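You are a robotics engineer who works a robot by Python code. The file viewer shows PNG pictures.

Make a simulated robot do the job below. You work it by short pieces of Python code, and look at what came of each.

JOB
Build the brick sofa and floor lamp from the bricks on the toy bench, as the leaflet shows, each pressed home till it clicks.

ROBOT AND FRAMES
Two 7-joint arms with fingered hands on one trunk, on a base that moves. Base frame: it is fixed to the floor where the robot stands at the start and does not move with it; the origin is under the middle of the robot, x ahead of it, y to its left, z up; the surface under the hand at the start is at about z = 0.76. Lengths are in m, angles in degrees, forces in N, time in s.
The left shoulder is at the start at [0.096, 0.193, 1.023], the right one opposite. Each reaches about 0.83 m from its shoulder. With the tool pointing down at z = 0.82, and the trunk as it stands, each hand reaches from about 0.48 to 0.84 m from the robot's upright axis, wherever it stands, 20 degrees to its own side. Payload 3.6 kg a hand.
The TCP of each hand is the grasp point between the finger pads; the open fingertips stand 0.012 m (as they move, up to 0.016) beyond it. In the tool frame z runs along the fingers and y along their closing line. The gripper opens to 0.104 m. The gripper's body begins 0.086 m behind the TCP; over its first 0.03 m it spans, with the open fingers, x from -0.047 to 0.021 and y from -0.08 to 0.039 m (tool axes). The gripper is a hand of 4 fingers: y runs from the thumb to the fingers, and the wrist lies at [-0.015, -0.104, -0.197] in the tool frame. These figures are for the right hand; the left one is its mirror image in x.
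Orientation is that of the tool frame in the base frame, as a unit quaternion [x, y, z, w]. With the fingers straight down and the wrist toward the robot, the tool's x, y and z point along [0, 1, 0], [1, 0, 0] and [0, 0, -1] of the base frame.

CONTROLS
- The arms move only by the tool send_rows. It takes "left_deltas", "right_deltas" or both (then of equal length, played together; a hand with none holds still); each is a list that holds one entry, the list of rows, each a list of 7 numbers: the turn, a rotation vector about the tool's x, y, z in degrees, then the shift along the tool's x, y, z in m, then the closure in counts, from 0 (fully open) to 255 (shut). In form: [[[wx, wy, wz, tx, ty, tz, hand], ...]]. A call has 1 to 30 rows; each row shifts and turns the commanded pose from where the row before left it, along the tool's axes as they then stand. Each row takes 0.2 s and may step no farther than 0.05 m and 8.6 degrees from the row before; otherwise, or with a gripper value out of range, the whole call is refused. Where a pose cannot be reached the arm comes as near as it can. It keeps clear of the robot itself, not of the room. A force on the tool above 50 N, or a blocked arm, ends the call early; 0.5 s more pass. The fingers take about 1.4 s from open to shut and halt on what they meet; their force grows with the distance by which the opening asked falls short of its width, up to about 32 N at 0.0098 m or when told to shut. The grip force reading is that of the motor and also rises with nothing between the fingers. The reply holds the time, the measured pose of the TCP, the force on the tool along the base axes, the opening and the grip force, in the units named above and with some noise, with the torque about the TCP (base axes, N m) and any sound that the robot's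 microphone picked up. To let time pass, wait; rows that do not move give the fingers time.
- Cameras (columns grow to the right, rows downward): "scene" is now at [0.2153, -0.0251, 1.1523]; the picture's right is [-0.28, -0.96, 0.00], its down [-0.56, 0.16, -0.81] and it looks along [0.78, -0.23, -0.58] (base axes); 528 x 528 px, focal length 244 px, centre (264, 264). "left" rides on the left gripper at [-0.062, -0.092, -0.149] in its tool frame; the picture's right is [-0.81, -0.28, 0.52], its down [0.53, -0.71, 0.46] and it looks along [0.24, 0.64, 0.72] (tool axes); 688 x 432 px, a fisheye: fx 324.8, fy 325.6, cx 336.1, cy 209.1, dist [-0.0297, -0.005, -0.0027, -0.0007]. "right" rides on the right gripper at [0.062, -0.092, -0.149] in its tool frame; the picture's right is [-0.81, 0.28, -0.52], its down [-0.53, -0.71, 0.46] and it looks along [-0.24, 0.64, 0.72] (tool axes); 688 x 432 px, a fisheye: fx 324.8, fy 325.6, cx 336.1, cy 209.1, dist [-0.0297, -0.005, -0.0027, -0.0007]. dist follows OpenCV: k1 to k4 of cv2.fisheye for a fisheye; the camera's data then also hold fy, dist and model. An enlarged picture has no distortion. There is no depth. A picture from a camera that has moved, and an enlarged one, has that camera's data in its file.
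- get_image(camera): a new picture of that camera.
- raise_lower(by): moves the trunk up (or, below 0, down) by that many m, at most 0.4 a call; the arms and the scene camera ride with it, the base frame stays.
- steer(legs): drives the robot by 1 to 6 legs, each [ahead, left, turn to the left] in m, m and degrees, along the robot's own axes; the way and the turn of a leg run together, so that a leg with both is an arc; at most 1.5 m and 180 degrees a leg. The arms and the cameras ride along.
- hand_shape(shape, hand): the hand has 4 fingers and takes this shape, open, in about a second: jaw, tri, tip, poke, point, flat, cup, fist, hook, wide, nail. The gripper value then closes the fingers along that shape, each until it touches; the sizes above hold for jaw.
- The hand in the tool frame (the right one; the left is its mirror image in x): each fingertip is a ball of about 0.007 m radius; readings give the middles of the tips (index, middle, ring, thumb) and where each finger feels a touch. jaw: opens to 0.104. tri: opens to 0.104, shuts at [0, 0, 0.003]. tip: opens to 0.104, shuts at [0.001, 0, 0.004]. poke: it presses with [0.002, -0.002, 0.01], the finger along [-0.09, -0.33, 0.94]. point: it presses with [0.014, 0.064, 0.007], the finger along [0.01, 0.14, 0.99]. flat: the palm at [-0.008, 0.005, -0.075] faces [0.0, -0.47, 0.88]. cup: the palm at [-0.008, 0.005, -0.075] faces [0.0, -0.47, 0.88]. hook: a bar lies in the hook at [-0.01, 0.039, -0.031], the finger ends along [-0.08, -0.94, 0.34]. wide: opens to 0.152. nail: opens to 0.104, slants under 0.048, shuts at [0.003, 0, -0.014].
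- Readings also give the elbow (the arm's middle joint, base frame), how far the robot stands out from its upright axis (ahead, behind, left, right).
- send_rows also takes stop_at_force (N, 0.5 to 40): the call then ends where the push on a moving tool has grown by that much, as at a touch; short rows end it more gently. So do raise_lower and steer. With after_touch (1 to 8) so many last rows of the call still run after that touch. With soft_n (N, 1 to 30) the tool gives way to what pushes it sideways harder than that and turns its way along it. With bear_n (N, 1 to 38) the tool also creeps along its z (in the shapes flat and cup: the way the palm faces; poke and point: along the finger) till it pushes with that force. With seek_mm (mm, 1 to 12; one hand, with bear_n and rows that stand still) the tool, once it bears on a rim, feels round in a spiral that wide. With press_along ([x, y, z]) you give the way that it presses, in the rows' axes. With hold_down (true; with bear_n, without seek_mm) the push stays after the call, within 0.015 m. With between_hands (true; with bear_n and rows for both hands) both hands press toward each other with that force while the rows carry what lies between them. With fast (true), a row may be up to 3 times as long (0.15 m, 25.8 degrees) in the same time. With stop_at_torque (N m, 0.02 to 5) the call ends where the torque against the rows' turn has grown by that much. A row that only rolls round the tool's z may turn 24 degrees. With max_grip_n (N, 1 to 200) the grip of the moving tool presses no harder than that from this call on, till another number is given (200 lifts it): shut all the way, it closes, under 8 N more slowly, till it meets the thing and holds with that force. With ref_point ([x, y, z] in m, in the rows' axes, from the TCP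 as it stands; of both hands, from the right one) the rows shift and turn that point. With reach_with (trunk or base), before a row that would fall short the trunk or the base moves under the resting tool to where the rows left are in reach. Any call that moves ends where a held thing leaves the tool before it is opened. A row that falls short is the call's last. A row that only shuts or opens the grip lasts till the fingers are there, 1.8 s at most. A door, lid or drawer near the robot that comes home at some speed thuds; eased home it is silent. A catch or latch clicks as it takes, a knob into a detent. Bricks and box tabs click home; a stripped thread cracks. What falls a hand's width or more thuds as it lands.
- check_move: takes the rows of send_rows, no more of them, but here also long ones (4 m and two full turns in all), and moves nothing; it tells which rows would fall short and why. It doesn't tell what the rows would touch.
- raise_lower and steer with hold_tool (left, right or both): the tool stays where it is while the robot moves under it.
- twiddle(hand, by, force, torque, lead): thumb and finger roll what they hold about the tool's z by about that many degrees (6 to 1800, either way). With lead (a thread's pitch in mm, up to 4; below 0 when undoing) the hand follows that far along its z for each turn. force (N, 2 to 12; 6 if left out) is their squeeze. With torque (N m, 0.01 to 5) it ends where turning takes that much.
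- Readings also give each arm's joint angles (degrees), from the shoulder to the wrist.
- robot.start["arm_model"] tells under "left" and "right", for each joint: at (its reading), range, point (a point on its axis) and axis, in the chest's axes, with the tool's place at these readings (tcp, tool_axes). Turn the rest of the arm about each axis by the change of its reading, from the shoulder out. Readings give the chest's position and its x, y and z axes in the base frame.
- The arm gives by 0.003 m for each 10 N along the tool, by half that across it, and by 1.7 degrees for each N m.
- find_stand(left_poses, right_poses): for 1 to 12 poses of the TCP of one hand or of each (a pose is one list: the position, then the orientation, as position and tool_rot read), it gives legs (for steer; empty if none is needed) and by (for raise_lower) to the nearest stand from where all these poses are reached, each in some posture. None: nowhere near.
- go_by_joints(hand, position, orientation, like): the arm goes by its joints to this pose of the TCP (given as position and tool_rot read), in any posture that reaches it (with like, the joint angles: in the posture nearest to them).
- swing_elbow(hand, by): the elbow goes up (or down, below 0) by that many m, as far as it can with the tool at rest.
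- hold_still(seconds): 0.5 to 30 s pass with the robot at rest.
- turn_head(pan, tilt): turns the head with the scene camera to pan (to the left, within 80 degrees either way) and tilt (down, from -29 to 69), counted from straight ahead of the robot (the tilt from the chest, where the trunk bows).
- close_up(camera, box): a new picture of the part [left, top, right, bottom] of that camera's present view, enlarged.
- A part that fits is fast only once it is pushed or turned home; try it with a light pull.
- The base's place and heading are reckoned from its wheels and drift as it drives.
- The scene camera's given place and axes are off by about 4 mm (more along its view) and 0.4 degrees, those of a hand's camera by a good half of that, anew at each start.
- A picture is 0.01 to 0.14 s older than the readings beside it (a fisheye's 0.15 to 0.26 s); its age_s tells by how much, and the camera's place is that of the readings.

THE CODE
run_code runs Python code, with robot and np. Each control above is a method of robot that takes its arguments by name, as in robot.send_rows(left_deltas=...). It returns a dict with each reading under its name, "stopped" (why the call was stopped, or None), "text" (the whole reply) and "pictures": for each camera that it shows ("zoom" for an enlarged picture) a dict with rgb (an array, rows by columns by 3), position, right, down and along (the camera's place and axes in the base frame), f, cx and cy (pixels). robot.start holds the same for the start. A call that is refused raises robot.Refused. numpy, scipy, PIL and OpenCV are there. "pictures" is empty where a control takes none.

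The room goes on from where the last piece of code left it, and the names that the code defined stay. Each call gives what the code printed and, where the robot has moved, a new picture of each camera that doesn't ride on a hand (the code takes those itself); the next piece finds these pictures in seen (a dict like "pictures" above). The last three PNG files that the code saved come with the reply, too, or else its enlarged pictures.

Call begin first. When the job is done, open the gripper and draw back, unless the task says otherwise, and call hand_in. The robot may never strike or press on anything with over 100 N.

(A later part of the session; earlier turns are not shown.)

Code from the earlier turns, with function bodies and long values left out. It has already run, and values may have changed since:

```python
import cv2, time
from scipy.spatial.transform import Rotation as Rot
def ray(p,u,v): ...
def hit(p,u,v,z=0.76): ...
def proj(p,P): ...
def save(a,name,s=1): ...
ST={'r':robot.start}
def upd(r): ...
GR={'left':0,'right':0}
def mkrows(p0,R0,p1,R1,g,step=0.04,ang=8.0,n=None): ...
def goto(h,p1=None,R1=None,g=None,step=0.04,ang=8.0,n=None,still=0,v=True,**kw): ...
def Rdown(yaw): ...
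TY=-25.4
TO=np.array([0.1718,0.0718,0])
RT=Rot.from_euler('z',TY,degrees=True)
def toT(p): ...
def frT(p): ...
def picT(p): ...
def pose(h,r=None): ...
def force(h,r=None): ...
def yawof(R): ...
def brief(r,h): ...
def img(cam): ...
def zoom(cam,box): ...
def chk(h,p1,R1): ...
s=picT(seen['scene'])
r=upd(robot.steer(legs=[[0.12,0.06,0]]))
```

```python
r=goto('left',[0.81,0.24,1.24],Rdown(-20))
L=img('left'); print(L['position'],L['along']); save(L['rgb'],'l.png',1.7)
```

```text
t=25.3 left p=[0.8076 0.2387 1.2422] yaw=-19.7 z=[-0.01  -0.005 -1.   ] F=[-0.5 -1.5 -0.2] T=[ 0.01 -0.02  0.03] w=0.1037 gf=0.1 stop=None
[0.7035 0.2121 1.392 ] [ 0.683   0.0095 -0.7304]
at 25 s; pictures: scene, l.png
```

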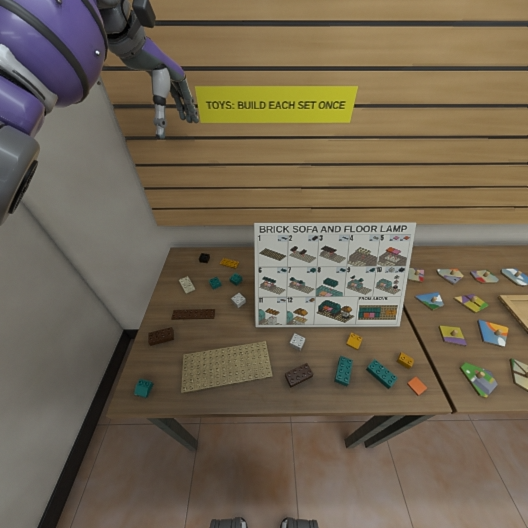

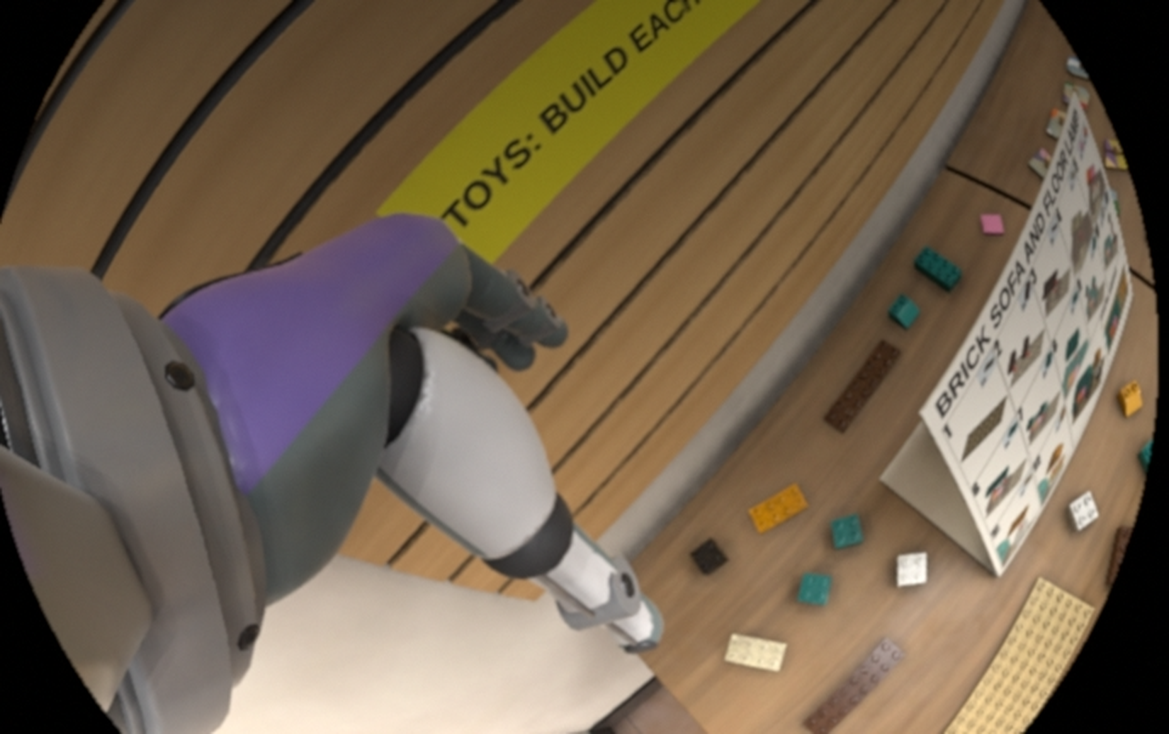

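```python
k=1.7
for n,uv in dict(bp0=(836,425),bp1=(892,346),slope=(904,311),t24=(938,268),pink=(992,224),foot=(881,480),front=(1000,575),amber=(778,508),black=(709,556),t1=(846,531),t2=(814,589),w=(912,569),cream=(756,652),back1=(948,167),back2=(610,572)).items():
    print(n,hit(L,uv[0]/k,uv[1]/k,0.765))
s=picT(seen['scene'])
def tri(obs):
    A=np.zeros((3,3));b=np.zeros(3)
    for p,u,v in obs:
        d=ray(p,u,v);M=np.eye(3)-np.outer(d,d);A+=M;b+=M@p['position']
    P=np.linalg.solve(A,b); return P,[np.linalg.norm(np.cross(P-p['position'],ray(p,u,v))).round(4) for p,u,v in obs]
print(tri([(L,921/k,412/k),(s,254,223)]), tri([(L,1074/k,96/k),(s,416,223)]), tri([(L,1000/k,575/k),(s,256,326)]))
z1=zoom('left',[470,90,640,290]); z2=zoom('left',[400,240,640,430])
save(z1['rgb'],'a.png',1.5); save(z2['rgb'],'b.png',1.5); print(z1['rgb'].shape,z1['f'],z1['cx'],z1['cy'],z1['along'])
```

```text
bp0 [0.8989 0.0692 0.765 ]
bp1 [ 0.9015 -0.0547  0.765 ]
slope [ 0.9151 -0.1055  0.765 ]
t24 [ 0.9076 -0.1891  0.765 ]
pink [ 0.8701 -0.3024  0.765 ]
foot [0.8119 0.088  0.765 ]
front [0.6234 0.0846 0.765 ]
amber [0.888  0.1879 0.765 ]
black [0.911  0.2833 0.765 ]
t1 [0.8062 0.1571 0.765 ]
t2 [0.7889 0.2277 0.765 ]
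w [0.7156 0.1415 0.765 ]
cream [0.7852 0.3218 0.765 ]
back1 [ 0.9763 -0.3685  0.765 ]
back2 [0.9902 0.3874 0.765 ]
(array([0.773 , 0.0837, 1.0245]), [np.float64(0.0012), np.float64(0.0012)]) (array([ 0.7754, -0.342 ,  1.0161]), [np.float64(0.0058), np.float64(0.0058)]) (array([0.6239, 0.0827, 0.7647]), [np.float64(0.0019), np.float64(0.0019)])
(688, 688, 3) 581.1 -256.1 410.4 [ 0.683   0.0095 -0.7304]
at 25 s; pictures: a.png, b.png
```

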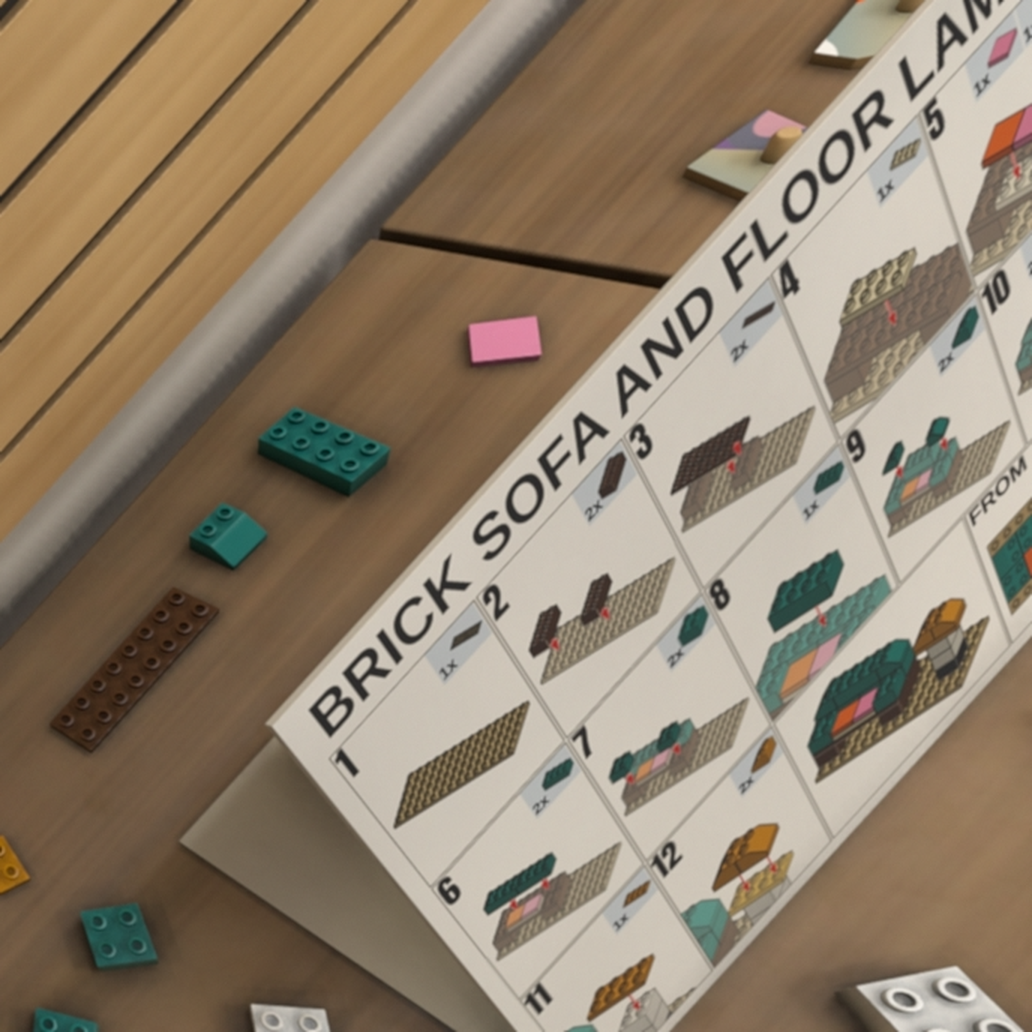

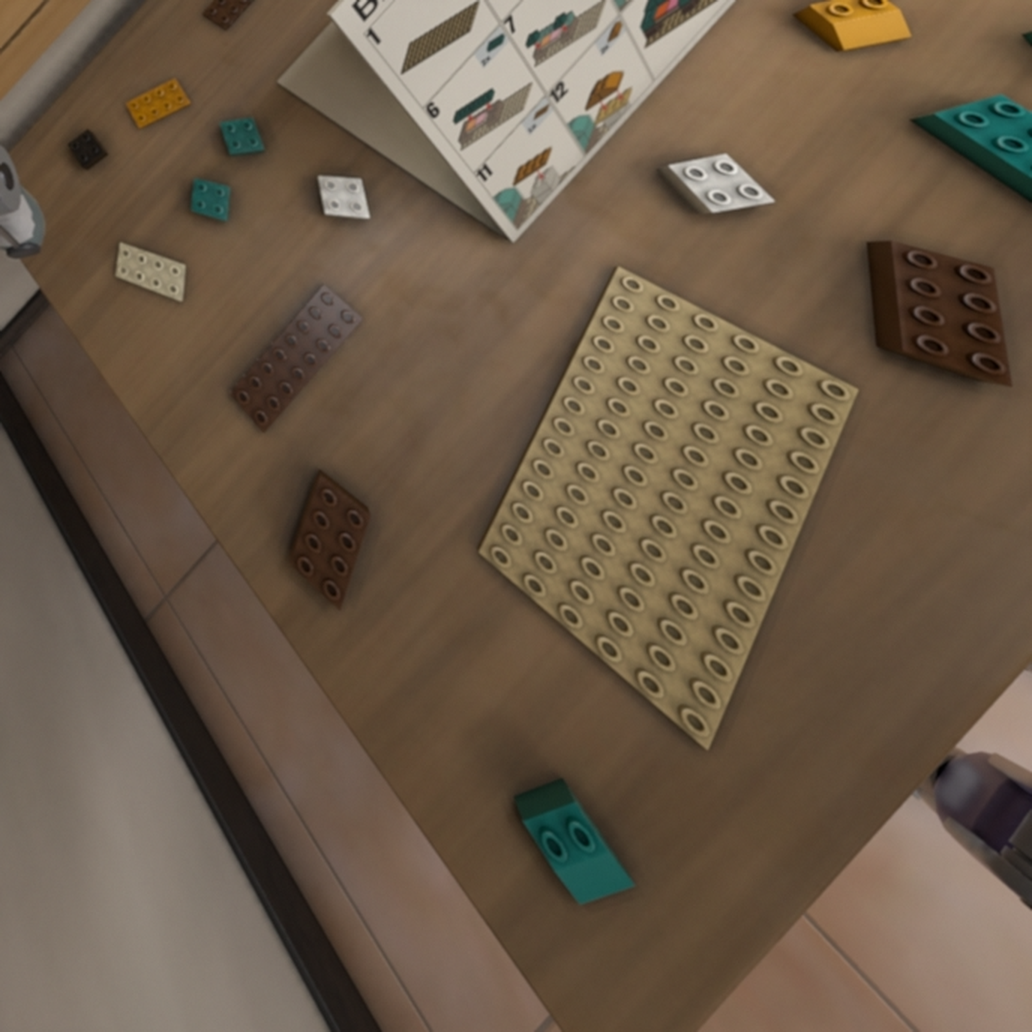

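```python
AM=robot.start['arm_model']
def fk(h,q):
    m=AM[h]; R=np.eye(3); t=np.zeros(3); pts=[]; axs=[]
    for i in range(7):
        p=np.array(m['point'][i]); a=np.array(m['axis'][i]); a=a/np.linalg.norm(a)
        pts.append(R@p+t); axs.append(R@a)
        th=np.radians(q[i]-m['at'][i]); K=np.array([[0,-a[2],a[1]],[a[2],0,-a[0]],[-a[1],a[0],0]])
        Ri=np.eye(3)+np.sin(th)*K+(1-np.cos(th))*K@K
        t=t+R@(p-Ri@p); R=R@Ri
    return R@np.array(m['tcp'])+t, R@np.array(m['tool_axes']).T, np.array(pts), np.array(axs)
def chest(r=None):
    r=r or ST['r']; return toT(r['chest position']), RT.inv().as_matrix()@np.array(r['chest axes']).T
def fkT(h,q,ch=None):
    c,C=ch or chest(); p,R,pts,axs=fk(h,q); return c+C@p, C@R, pts@C.T+c, axs@C.T
for h in ('left','right'):
    p,R,pts,axs=fkT(h,ST['r'][h+'_joint angles']); print(h,ST['r'][h+'_joint angles'],p,pose(h)[0],'\n',pts, toT(ST['r'][h+'_elbow']))
r=upd(robot.turn_head(pan=20,tilt=-15)); a=img('scene')
r=upd(robot.turn_head(pan=0,tilt=45))
p,R,pts,axs=fkT('left',ST['r']['left_joint angles'])
im=a['rgb'].copy(); im=cv2.resize(im,None,fx=2,fy=2)
for u,v in proj(a,np.vstack([pts[3:],p])): cv2.circle(im,(int(u*2),int(v*2)),4,(255,255,0),-1)
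save(im,'a.png'); print(a['position'])
```

```text
left [108.9, 17.6, -46.4, 38.8, 58.4, -82.6, -5.5] [0.8081 0.2381 1.2419] [0.8076 0.2387 1.2422] 
 [[0.1551 0.1845 1.2771]
 [0.1555 0.2525 1.2771]
 [0.2447 0.2803 1.2825]
 [0.4579 0.325  1.3154]
 [0.5498 0.3276 1.3451]
 [0.7166 0.2881 1.4398]
 [0.7474 0.2768 1.3957]] [0.4571 0.3256 1.3158]
right [55.2, 101.7, -5.5, 111.4, -90.4, 89.1, -143.4] [ 0.4785 -0.3907  1.2896] [ 0.4787 -0.3905  1.289 ] 
 [[ 0.1537 -0.0647  1.277 ]
 [ 0.1534 -0.1327  1.277 ]
 [ 0.1407 -0.2243  1.2916]
 [ 0.1354 -0.4387  1.3421]
 [ 0.2158 -0.4348  1.3955]
 [ 0.3759 -0.3691  1.4872]
 [ 0.4069 -0.3805  1.4431]] [ 0.1348 -0.4362  1.3416]
[0.2403 0.0882 1.4945]
at 29 s; pictures: scene, a.png
```

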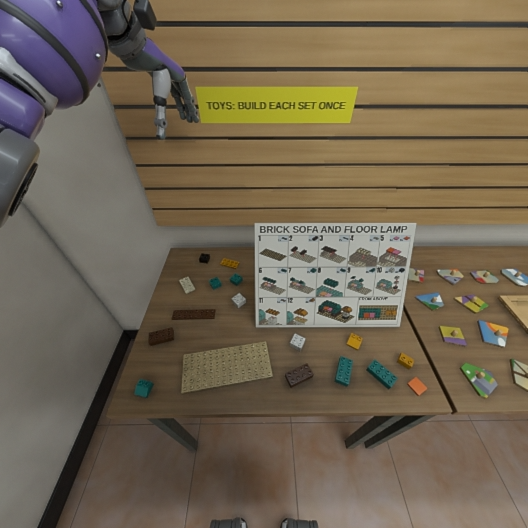

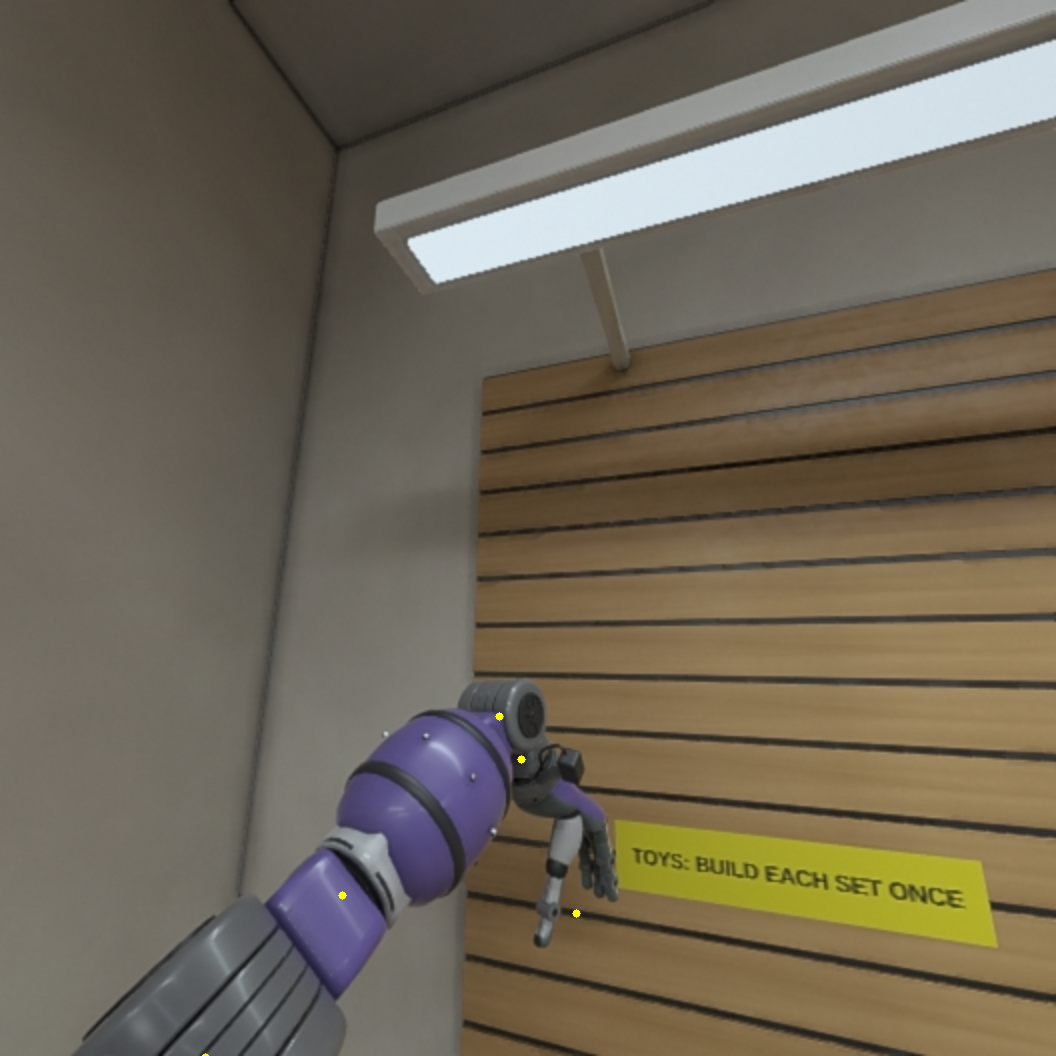

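```python
from scipy.optimize import least_squares
def chest_at(x,y,z,hd=0):
    f=(z-1.034)/(1.282-1.034); dx=0.084+f*(0.019-0.084); pit=36.8+f*(15.4-36.8)
    Rz=Rot.from_euler('z',hd,degrees=True)
    return np.array([x,y,z])+Rz.apply([dx,0,0]), (Rz*Rot.from_euler('y',pit,degrees=True)).as_matrix()
def ik(h,p,R,ch,q0,extra=None,wm=0.02):
    rg=np.array(AM[h]['range']); Rm=R.as_matrix()
    def f(q):
        P,Rr,pts,axs=fkT(h,q,ch)
        e=Rot.from_matrix(Rr@Rm.T).as_rotvec()
        mg=np.minimum(q-rg[:,0],rg[:,1]-q)
        out=[(P-p)*100,e*20,wm*np.maximum(0,30-mg)/10]
        if extra: out.append(extra(P,Rr,pts,axs))
        return np.concatenate(out)
    s=least_squares(f,np.clip(q0,rg[:,0]+1,rg[:,1]-1),bounds=(rg[:,0],rg[:,1]),x_scale=30,max_nfev=60)
    q=s.x; return q,np.linalg.norm(s.fun[:6])/100,np.minimum(q-rg[:,0],rg[:,1]-q).min()
q0={'left':np.array([90,40,-38,100,60,-100,40.]),'right':np.array([90,40,-38,100,-110,100,-130.])}
for (x,y,z) in [(0,0.1,1.03),(0,0.1,1.13),(-0.08,0.1,1.03),(-0.05,0.1,1.13),(0.03,0.1,1.2)]:
    ch=chest_at(x,y,z); print('stand',x,y,z)
    for h,p,yw in [('left',(0.51,0.2,0.8),9),('left',(0.51,0.2,0.8),-81),('left',(0.52,0.08,0.87),9),('right',(0.51,0.2,0.8),9),('right',(0.51,0.2,0.8),99),('right',(0.52,0.08,0.87),9)]:
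        q,e,m=ik(h,np.array(p),Rdown(yw),ch,q0[h]); print('  ',h,p,yw,q.round(0),round(e,4),round(m))
```

```text
stand 0 0.1 1.03
   left (0.51, 0.2, 0.8) 9 [118.  43. -85. 128.  47. -95.  91.] 0.0 16
   left (0.51, 0.2, 0.8) -81 [ 89.  41. -42. 106.  86. -84. -30.] 0.0 31
   left (0.52, 0.08, 0.87) 9 [144.  19. -98. 112.  68. -89. 104.] 0.0 26
   right (0.51, 0.2, 0.8) 9 [ 128.   10.  -95.  107. -128.   85.  -89.] 0.0 30
   right (0.51, 0.2, 0.8) 99 [ 159.    9. -135.  108.  -90.    5. -172.] 0.0657 0
   right (0.52, 0.08, 0.87) 9 [ 129.   32.  -83.  120. -120.   88. -103.] 0.0 24
stand 0 0.1 1.13
   left (0.51, 0.2, 0.8) 9 [ 79.  37. -68. 117.  25. -92.  76.] 0.0 23
   left (0.51, 0.2, 0.8) -81 [ 76.  40. -50.  95.  83. -72. -42.] 0.0 43
   left (0.52, 0.08, 0.87) 9 [109.  19. -90. 107.  44. -94.  96.] 0.0 21
   right (0.51, 0.2, 0.8) 9 [ 117.    7. -111.   97. -134.   70.  -83.] 0.0 30
   right (0.51, 0.2, 0.8) 99 [ 135.   -3. -147.   75. -164.  -31. -100.] 0.0084 0
   right (0.52, 0.08, 0.87) 9 [ 102.   31.  -82.  114. -138.   84. -107.] 0.0 26
stand -0.08 0.1 1.03
   left (0.51, 0.2, 0.8) 9 [111.  36. -73. 109.  43. -92.  75.] 0.0 23
   left (0.51, 0.2, 0.8) -81 [102.  35. -53.  83.  91. -80. -42.] 0.0 35
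   left (0.52, 0.08, 0.87) 9 [128.  16. -82.  94.  54. -95.  83.] 0.0 20
   right (0.51, 0.2, 0.8) 9 [ 119.    8.  -83.   89. -134.   83. -108.] 0.0 30
   right (0.51, 0.2, 0.8) 99 [ 150.   -4. -147.   62. -164.  -48.  -93.] 0.0155 0
   right (0.52, 0.08, 0.87) 9 [ 121.   27.  -73.  101. -126.   87. -119.] 0.0 28
stand -0.05 0.1 1.13
   left (0.51, 0.2, 0.8) 9 [ 81.  33. -65. 106.  26. -87.  70.] 0.0 28
   left (0.51, 0.2, 0.8) -81 [ 83.  34. -54.  80.  86. -72. -49.] 0.0 43
   left (0.52, 0.08, 0.87) 9 [114.  17. -94.  96.  48. -85.  92.] 0.0 30
   right (0.51, 0.2, 0.8) 9 [ 112.    6. -104.   86. -134.   67.  -95.] 0.0 29
   right (0.51, 0.2, 0.8) 99 [ 129.   -4. -147.   60. -164.  -40. -101.] 0.02 0
   right (0.52, 0.08, 0.87) 9 [ 104.   29.  -82.  103. -135.   78. -114.] 0.0 29
stand 0.03 0.1 1.2
   left (0.51, 0.2, 0.8) 9 [ 62.  36. -67. 112.  14. -85.  76.] 0.0 30
   left (0.51, 0.2, 0.8) -81 [ 64.  39. -54.  91.  81. -64. -47.] 0.0 51
   left (0.52, 0.08, 0.87) 9 [ 101.   18. -101.  106.   39.  -87.  104.] 0.0 28
   right (0.51, 0.2, 0.8) 9 [ 103.    4. -116.   93. -143.   66.  -78.] 0.0 21
   right (0.51, 0.2, 0.8) 99 [ 119.   -3. -147.   72. -164.  -26. -106.] 0.0103 0
   right (0.52, 0.08, 0.87) 9 [ 104.   30. -104.  113. -143.   71.  -93.] 0.0 21
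at 29 s; pictures: none, as the robot has not moved
```

```python
def base():
    x,y,h=ST['r']['robot x, y, heading']; p=toT([x,y,0]); return np.array([p[0],p[1],h-TY])
r=goto('left',[0.66,0.27,1.26],Rdown(0))
print(base())
r=upd(robot.steer(legs=[[-0.16,0.02,0.4]])); print(base(), r['stopped'])
r=upd(robot.raise_lower(by=-0.17)); brief(r,'left'); brief(r,'right'); print(chest()[0])
r=upd(robot.turn_head(pan=5,tilt=35))
```

```text
t=29.9 left p=[0.6597 0.2689 1.2597] yaw=0.1 z=[ 0.004  0.007 -1.   ] F=[-0.2  0.  -0.7] T=[-0.02  0.    0.01] w=0.1037 gf=0.1 stop=None
[ 0.1218  0.0614 -0.5   ]
[-0.04    0.0843 -0.1   ] None
t=34.6 left p=[0.4989 0.2914 1.0905] yaw=0.3 z=[-0.003  0.007 -1.   ] F=[ 0.5  0.2 -0.6] T=[0.05 0.05 0.  ] w=0.1037 gf=0.1 stop=None
t=34.6 right p=[ 0.3202 -0.3679  1.1201] yaw=-19.8 z=[ 0.001  0.001 -1.   ] F=[-0.2  0.8  0.1] T=[0.   0.04 0.01] w=0.1035 gf=0.1 stop=None
[0.0271 0.0813 1.1088]
at 36 s; pictures: scene
```

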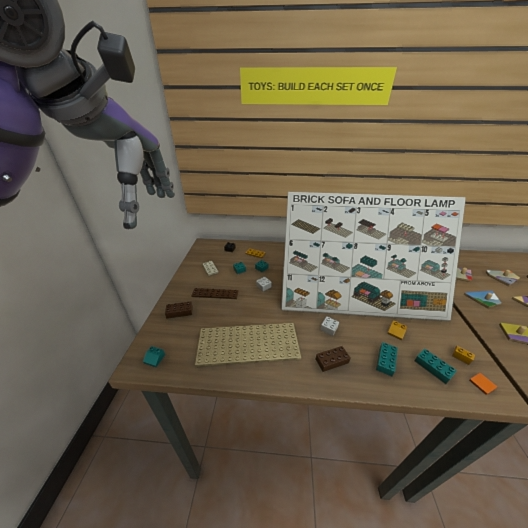

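```python
LAST={}
def zoomat(cam,P,half,ref=None,minpx=None):
    p=ref or img(cam); LAST[cam]=p
    P=np.array(P,float); c=proj(p,P)[0]
    d=np.linalg.norm(P-p['position'])
    H,W=p['rgb'].shape[:2]
    pts=proj(p,[P+half*np.array(p['right']),P-half*np.array(p['right']),P+half*np.array(p['down']),P-half*np.array(p['down'])])
    hw=max(np.abs(pts-c).max(), minpx or W/12)
    b=[max(0,c[0]-hw),max(0,c[1]-hw),min(W,c[0]+hw),min(H,c[1]+hw)]
    return zoom(cam,b)
r=goto('left',[0.50,0.22,0.88],Rdown(9),still=2)
L=img('left'); save(L['rgb'],'l.png',1.5)
zl=zoomat('left',[0.514,0.158,0.766],0.11,L); save(zl['rgb'],'a.png',1.5)
zs=zoomat('scene',[0.514,0.158,0.766],0.12); save(zs['rgb'],'b.png',2)
print({k:v for k,v in zl.items() if k!='rgb'})
```

```text
t=37.4 left p=[0.5005 0.2212 0.8793] yaw=9.0 z=[-0.002  0.001 -1.   ] F=[ 0.2 -0.1  0.5] T=[ 0.   -0.01 -0.02] w=0.1037 gf=0.0 stop=None
{'position': array([0.4193, 0.1472, 1.0279]), 'right': array([-0.1453, -0.8433, -0.5174]), 'down': array([-0.7875,  0.415 , -0.4554]), 'along': array([ 0.5988,  0.3412, -0.7245]), 'f': 481.8, 'cx': -5.1, 'cy': 172.2, 'age_s': 0.188}
at 37 s; pictures: scene, l.png, a.png, b.png
```

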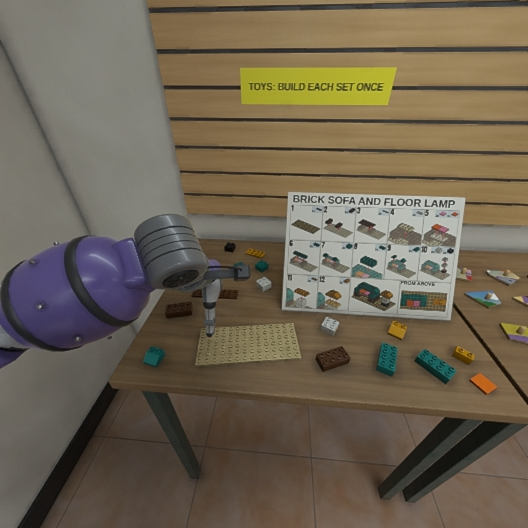

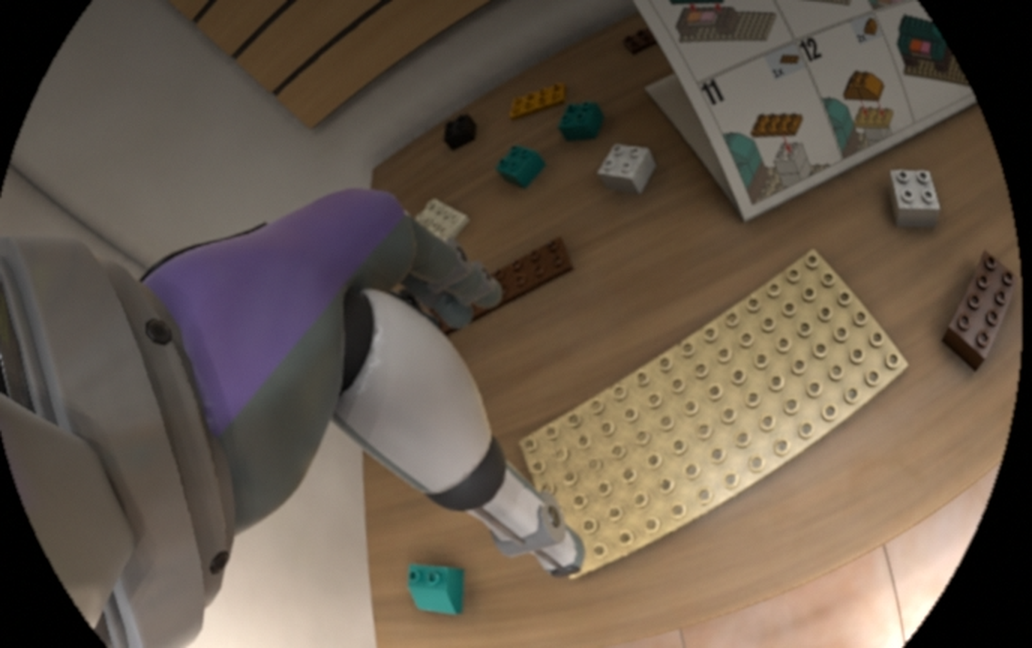

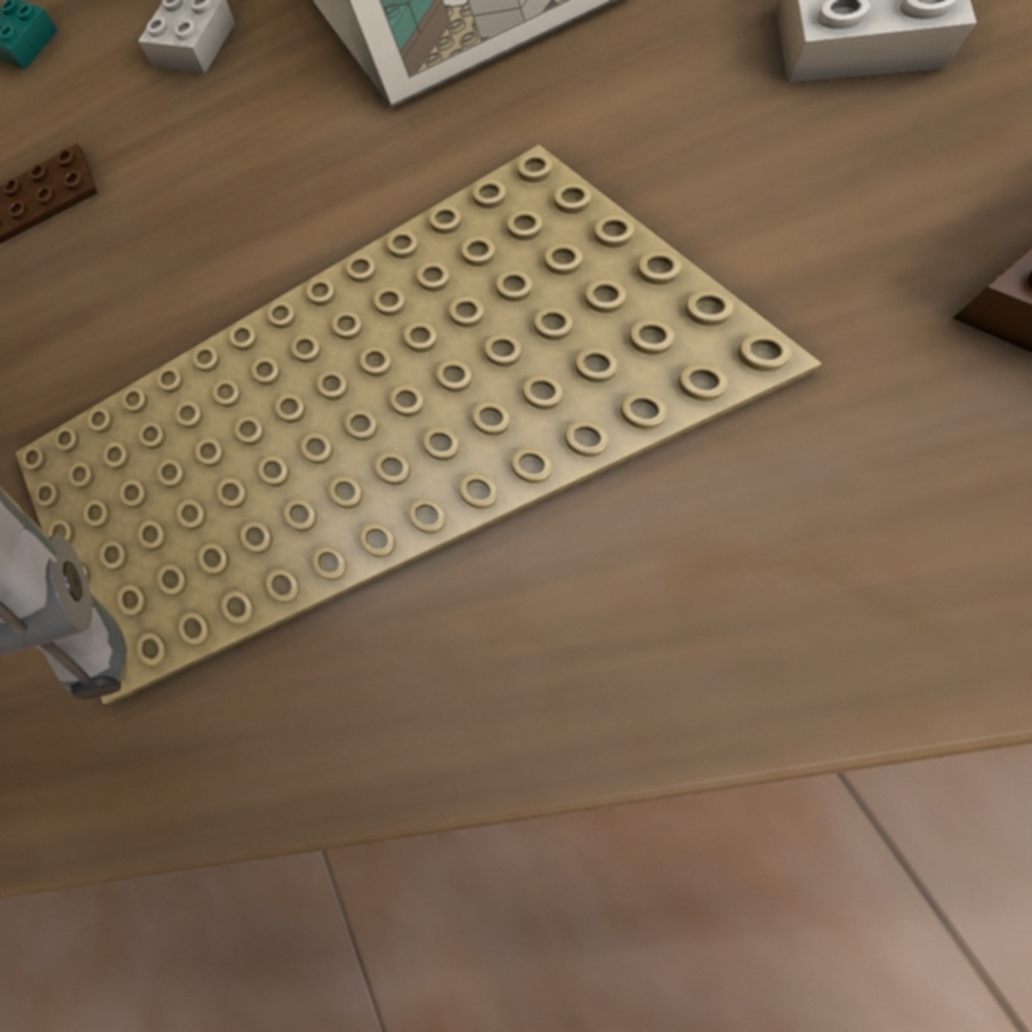

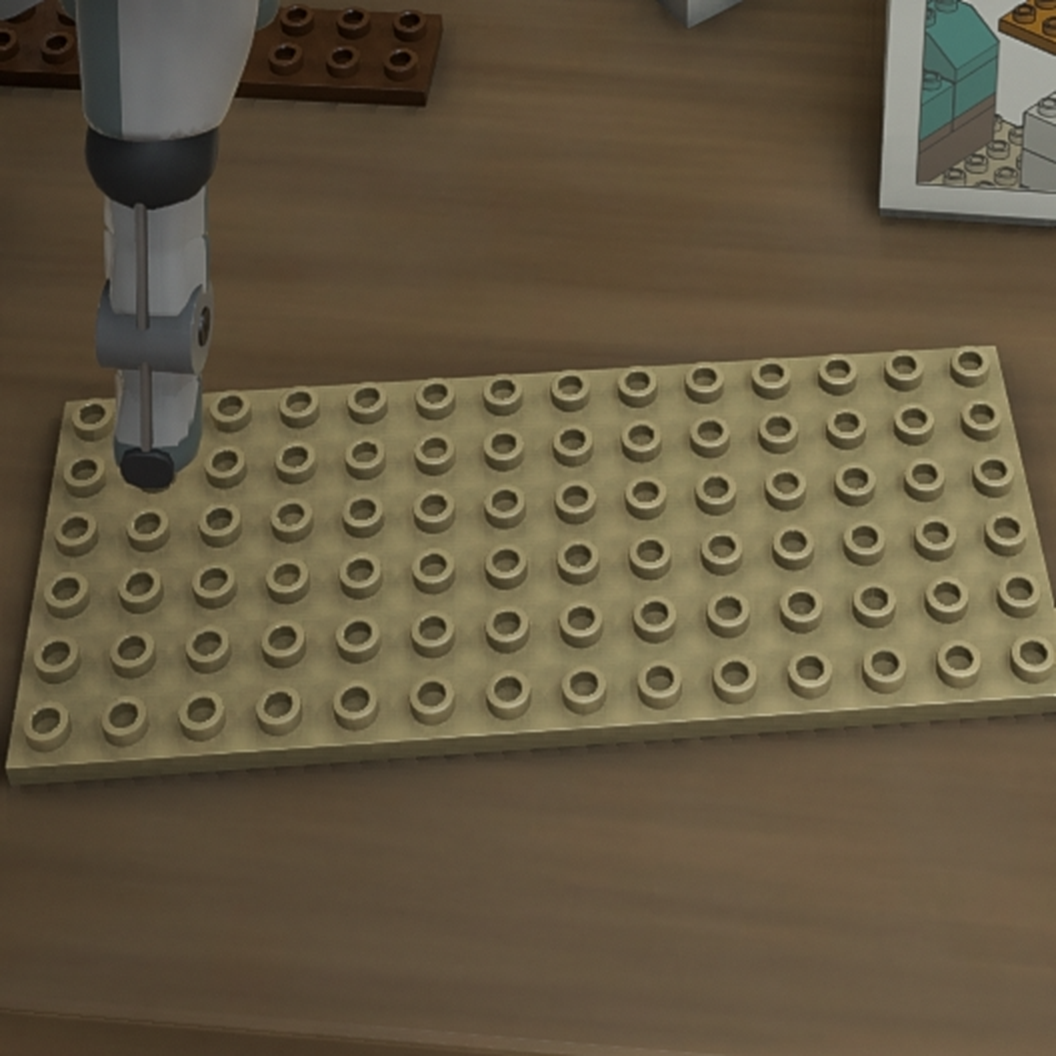

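```python
from scipy import ndimage as ndi
PIT=0.016
def Tm(p,R):
    T=np.eye(4); T[:3,:3]=R.as_matrix() if isinstance(R,Rot) else R; T[:3,3]=p; return T
def Txy(x,y,z,yaw): return Tm([x,y,z],Rot.from_euler('z',yaw,degrees=True))
def app(T,P): return np.asarray(P,float)@T[:3,:3].T+T[:3,3]
def dT(v): return Tm(v[:3],Rot.from_rotvec(v[3:6]))
def camT(p):
    M=np.stack([p['right'],p['down'],p['along']],1); U,_,V=np.linalg.svd(M); return Tm(p['position'],U@V)
def withT(p,T):
    q=dict(p); q['position']=T[:3,3].copy(); q['right'],q['down'],q['along']=T[:3,0].copy(),T[:3,1].copy(),T[:3,2].copy(); return q
def rectify(p,T,z,xr,yr,res=0.0002):
    xs=np.arange(xr[0],xr[1],res); ys=np.arange(yr[0],yr[1],res)
    X,Y=np.meshgrid(xs,ys[::-1]); P=app(T,np.stack([X.ravel(),Y.ravel(),np.full(X.size,z)],1))
    uv=proj(p,P).astype(np.float32)-0.5
    return cv2.remap(p['rgb'],uv[:,0].reshape(X.shape),uv[:,1].reshape(X.shape),cv2.INTER_CUBIC),xs,ys[::-1]
# base plate frame: origin centre of top surface, x along columns (to the right), y along rows (away)
BP=Txy(0.514,0.158,0.7664,-81.5)
zs2=zoomat('scene',[0.49,0.10,0.766],0.04)
a,_,_=rectify(zl,BP,0.0035,(-0.125,0.125),(-0.06,0.06),0.00025)
b,_,_=rectify(zs,BP,0.0035,(-0.125,0.125),(-0.06,0.06),0.00025)
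save(np.vstack([a,b]),'a.png'); save(zs2['rgb'],'b.png',2)
```

```text
at 37 s; pictures: a.png, b.png
```

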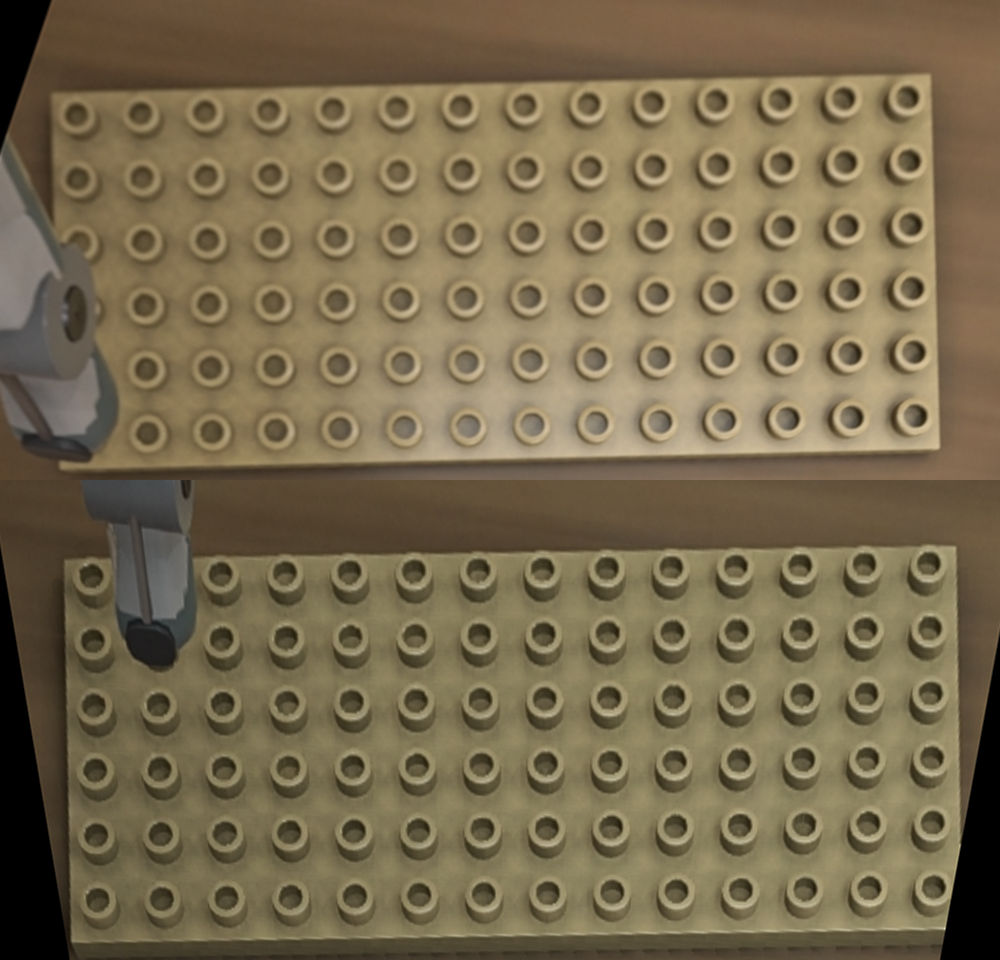

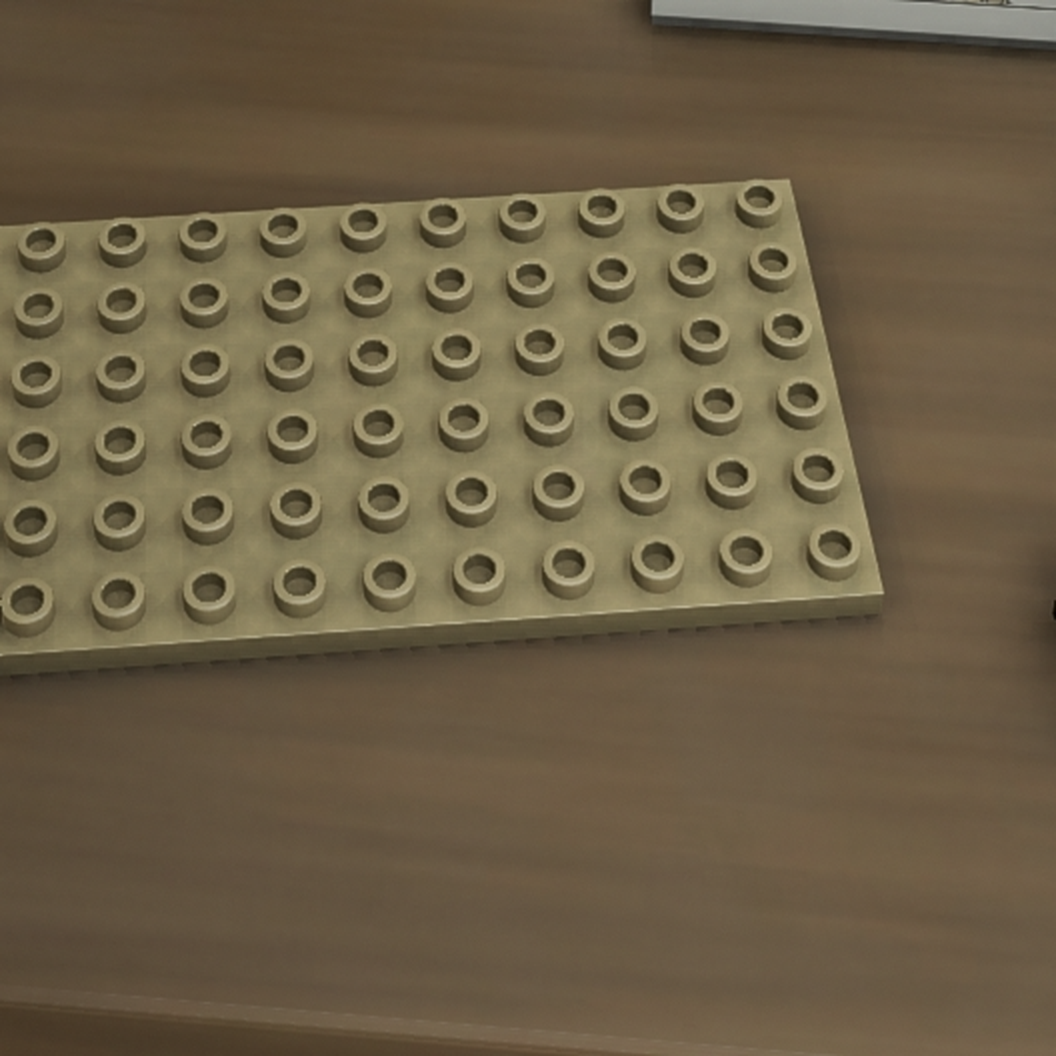

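```python
RI,RO,SH=0.0029,0.0047,0.004
def ring_t(res):
    n=int(0.0060/res); y,x=np.mgrid[-n:n+1,-n:n+1]*res; r=np.hypot(x,y)
    s=lambda d:1/(1+np.exp(-d/0.00015))
    t=s(r-RI)*s(RO-r); m=((r>0.0017)&(r<0.0058)).astype(np.float32)
    return t.astype(np.float32),m
def ncc_map(p,T,z,xr,yr,res=0.0002):
    a,xs,ys=rectify(p,T,z,xr,yr,res); g=a.astype(np.float32).mean(2)
    t,m=ring_t(res); N=m.sum(); t0=(t-(t*m).sum()/N)*m
    num=cv2.filter2D(g,-1,t0); s1=cv2.filter2D(g,-1,m); s2=cv2.filter2D(g*g,-1,m)
    var=np.maximum(s2-s1*s1/N,0)+N*2.0
    return num/np.sqrt(var*(t0**2).sum()),xs,ys,a
def find_studs(p,T,studs,rad=0.003,thr=0.4,res=0.0002):
    studs=np.array(studs); out=[]
    for z in np.unique(studs[:,2]):
        S=studs[studs[:,2]==z]; mg=rad+0.008
        c,xs,ys,a=ncc_map(p,T,z,(S[:,0].min()-mg,S[:,0].max()+mg),(S[:,1].min()-mg,S[:,1].max()+mg),res)
        k=int(rad/res); H,W=p['rgb'].shape[:2]
        for s in S:
            j=int(round((s[0]-xs[0])/res)); i=int(round((ys[0]-s[1])/res))
            w=c[i-k:i+k+1,j-k:j+k+1]; ii,jj=np.unravel_index(w.argmax(),w.shape)
            if w[ii,jj]<thr or ii in(0,2*k) or jj in(0,2*k): continue
            sub=lambda a,b,c_:0.5*(a-c_)/(a-2*b+c_)
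            x=xs[j-k+jj]+res*sub(*w[ii,jj-1:jj+2]); y=ys[i-k+ii]-res*sub(*w[ii-1:ii+2,jj])
            P=app(T,[[x,y,z]]); uv=proj(p,app(T,[[x,y,z],[x+.005,y,z],[x-.005,y,z],[x,y+.005,z],[x,y-.005,z]]))
            if uv.min()<1 or uv[:,0].max()>W-1 or uv[:,1].max()>H-1: continue
            out.append((s,uv[0],float(w[ii,jj]),np.array([x,y])-s[:2]))
    return out
def grid(nx,ny,z): return np.array([[(i-(nx-1)/2)*PIT,(j-(ny-1)/2)*PIT,z] for i in range(nx) for j in range(ny)])
BP=Txy(0.514,0.158,0.7664,-81.5)@Txy(-0.002,-0.007,0,1.3)
o=find_studs(zl,BP,grid(14,6,SH),0.005); print(len(o),np.mean([x[3] for x in o],0),np.std([x[3] for x in o],0),np.median([x[2] for x in o]))
CAL=[]
def Rtilt(yaw,tx=0,ty=0): return Rdown(yaw)*Rot.from_euler('xy',[tx,ty],degrees=True)
def calshot(h):
    p=img(h); zz=[zoomat(h,app(BP,[dx,0,0]),0.05,p) for dx in (-0.055,0.055)]
    CAL.append((h,zz,ST['r']))
calshot('left')
for p,Rr in [([0.51,0.23,0.82],Rdown(9)),([0.53,0.24,0.85],Rdown(-20)),([0.54,0.22,0.83],Rdown(-50)),([0.54,0.20,0.84],Rdown(-81)),([0.54,0.24,0.90],Rtilt(-60,15,0)),([0.52,0.22,0.86],Rtilt(-20,0,-15)),([0.52,0.22,0.86],Rtilt(0,15,12)),([0.51,0.20,0.83],Rdown(25))]:
    r=goto('left',p,Rr,still=3); calshot('left')
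```

```text
81 [0.0011 0.0003] [0.0001 0.0001] 0.7600226998329163
t=38.5 left p=[0.5105 0.2308 0.8196] yaw=8.9 z=[ 0.004  0.003 -1.   ] F=[-0.1  0.5  0.9] T=[-0.02 -0.01 -0.01] w=0.1038 gf=0.0 stop=None
t=40.0 left p=[0.531  0.2382 0.851 ] yaw=-20.1 z=[ 0.003  0.    -1.   ] F=[ 0.2 -0.5  0.3] T=[ 0.02 -0.    0.  ] w=0.1038 gf=0.0 stop=None
t=41.5 left p=[0.5395 0.2197 0.8303] yaw=-49.9 z=[ 0.    -0.004 -1.   ] F=[ 0.4 -0.4  0.3] T=[-0.03  0.02 -0.02] w=0.1038 gf=0.0 stop=None
t=43.0 left p=[0.5402 0.2005 0.8398] yaw=-81.2 z=[-0.003 -0.003 -1.   ] F=[-0.4 -0.4  0.2] T=[-0.    0.03 -0.01] w=0.1038 gf=0.0 stop=None
t=44.5 left p=[0.5402 0.2395 0.9005] yaw=-59.8 z=[-0.124  0.226 -0.966] F=[-0.5 -0.3 -0.2] T=[-0.05 -0.02  0.03] w=0.1038 gf=0.0 stop=None
t=46.4 left p=[0.5181 0.2209 0.8597] yaw=-19.9 z=[-0.092 -0.246 -0.965] F=[-0.1  0.3 -0.1] T=[0.   0.02 0.  ] w=0.1038 gf=0.0 stop=None
t=48.1 left p=[0.5205 0.2185 0.8603] yaw=3.2 z=[-0.262  0.202 -0.944] F=[-1.   0.2 -0.3] T=[-0.03  0.01  0.03] w=0.1038 gf=0.2 stop=None
t=49.6 left p=[0.5093 0.2    0.8289] yaw=25.2 z=[ 0.006  0.004 -1.   ] F=[-0.1  0.7  0.2] T=[-0.01  0.    0.02] w=0.1038 gf=0.1 stop=None
at 50 s; pictures: scene, 092_zoom.png, 095_zoom.png, 096_zoom.png
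```

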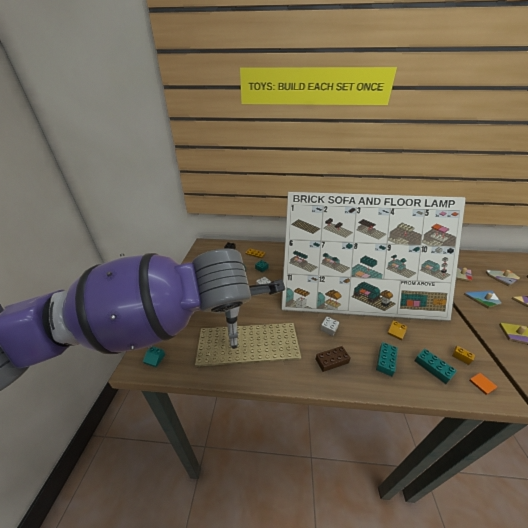

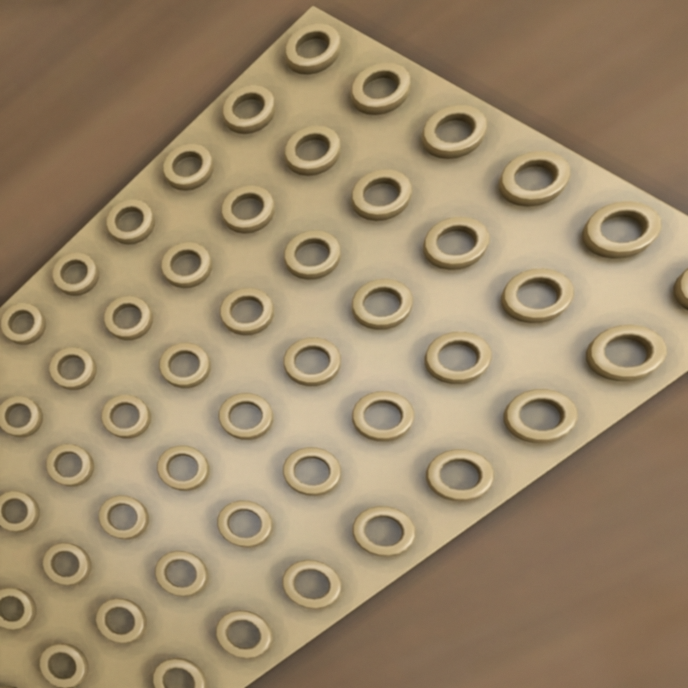

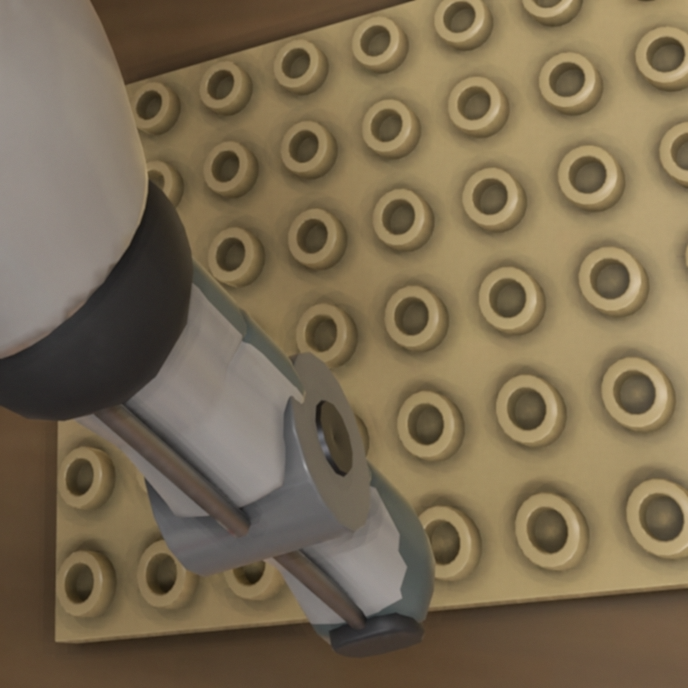

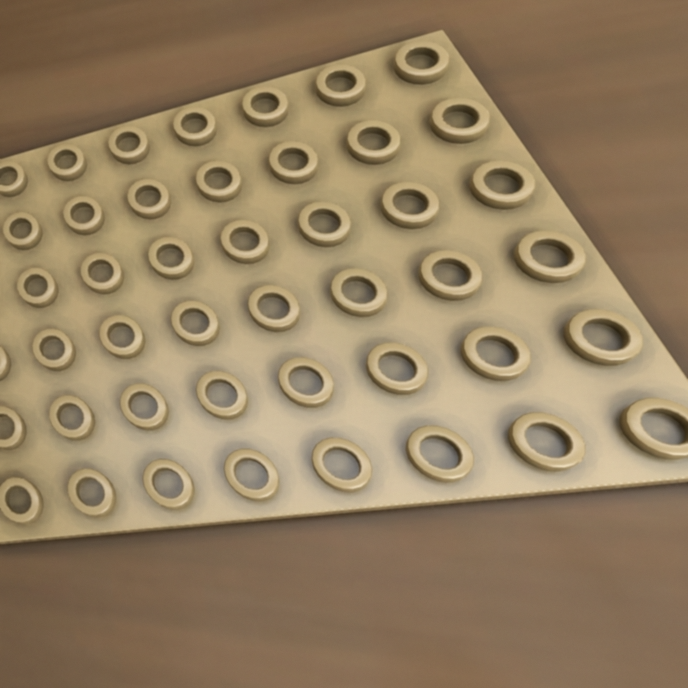

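```python
BP=BP@Txy(0.0011,0.0003,0,0)
OB=[]
for k,(h,zz,r) in enumerate(CAL):
    for z_ in zz:
        o=find_studs(z_,BP,grid(14,6,SH),0.004,0.6); OB.append((k,h,z_,np.array([x[0] for x in o]),np.array([x[1] for x in o])))
        print(k,len(o),(1000*np.median([x[3] for x in o],0)).round(2),end=' | ')
print()
def solve_cal(OB,cams):
    def unpack(v): return BP@Txy(v[0],v[1],v[2],v[3]*100),{c:dT(v[5+6*i:11+6*i]) for i,c in enumerate(cams)},1+v[4]
    def res(v,split=False):
        B,C,sc=unpack(v); out=[]
        for k,h,p,S,uv in OB:
            if len(S)<3: continue
            q=withT(p,camT(p)@C[h]); P=app(B,S*[sc,sc,1]); d=(P-q['position'])@q['along']
            out.append(((proj(q,P)-uv)*d[:,None]/q['f']*1000))
        return out if split else np.concatenate([o.ravel() for o in out])
    s=least_squares(res,np.zeros(5+6*len(cams)),loss='soft_l1',f_scale=0.1,x_scale=0.001)
    print(s.x); print([ (o.mean(0).round(2).tolist(),round(float(o.std(0).mean()),2)) for o in res(s.x,True)])
    return unpack(s.x)
B,C,sc=solve_cal(OB,['left']); print(B,sc)
# tool pose from camera pose
for h,zz,r in CAL[:4]:
    X=np.linalg.inv(Tm(*pose(h,r)))@camT(zz[0]); print(X[:3,3],Rot.from_matrix(X[:3,:3]).as_rotvec(degrees=True), camT(zz[0])[:3,3]-camT(zz[1])[:3,3])
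```

```text
0 35 [0.07 0.01] | 0 43 [-0.08  0.02] | 1 30 [2.04 1.52] | 1 43 [2.15 1.18] | 2 34 [0.47 1.9 ] | 2 43 [-0.01  1.5 ] | 3 30 [1.51 2.18] | 3 40 [1.31 1.74] | 4 27 [1.52 1.28] | 4 35 [1.57 1.07] | 5 27 [0.88 2.2 ] | 5 31 [0.73 1.47] | 6 22 [1.93 1.97] | 6 39 [1.97 1.28] | 7 37 [1.79 2.02] | 7 35 [2.43 1.63] | 8 25 [0.99 1.32] | 8 36 [1.11 0.93] | 
[ 0.002   0.001  -0.0013 -0.0009  0.0106 -0.0002  0.0026 -0.0011  0.0084  0.0021 -0.0074]
[([-0.0, -1.37], 0.15), ([0.61, -1.12], 0.15), ([-0.67, 0.38], 0.06), ([-0.71, 0.57], 0.14), ([0.52, -0.34], 0.19), ([0.89, -0.61], 0.08), ([0.47, -0.03], 0.1), ([0.63, 0.1], 0.08), ([-0.39, -0.07], 0.1), ([-0.16, 0.16], 0.1), ([0.07, -0.07], 0.09), ([0.01, -0.05], 0.06), ([-0.41, 0.96], 0.05), ([-0.45, 1.04], 0.08), ([-0.18, 0.76], 0.06), ([-0.37, 0.95], 0.22), ([0.17, -0.16], 0.11), ([0.51, -0.3], 0.09)]
[[ 0.1686  0.9857  0.      0.5086]
 [-0.9857  0.1686  0.      0.1561]
 [ 0.      0.      1.      0.7651]
 [ 0.      0.      0.      1.    ]] 1.0105970396813828
[-0.0602 -0.092  -0.1485] [ -33.3312  -48.4059 -142.4866] [0. 0. 0.]
[-0.0625 -0.0918 -0.149 ] [ -33.4715  -48.4    -142.527 ] [0. 0. 0.]
[-0.0601 -0.0918 -0.1482] [ -33.6386  -48.361  -142.5183] [0. 0. 0.]
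[-0.0603 -0.0915 -0.1485] [ -33.3978  -48.2586 -142.4697] [0. 0. 0.]
at 50 s; pictures: none, as the robot has not moved
```

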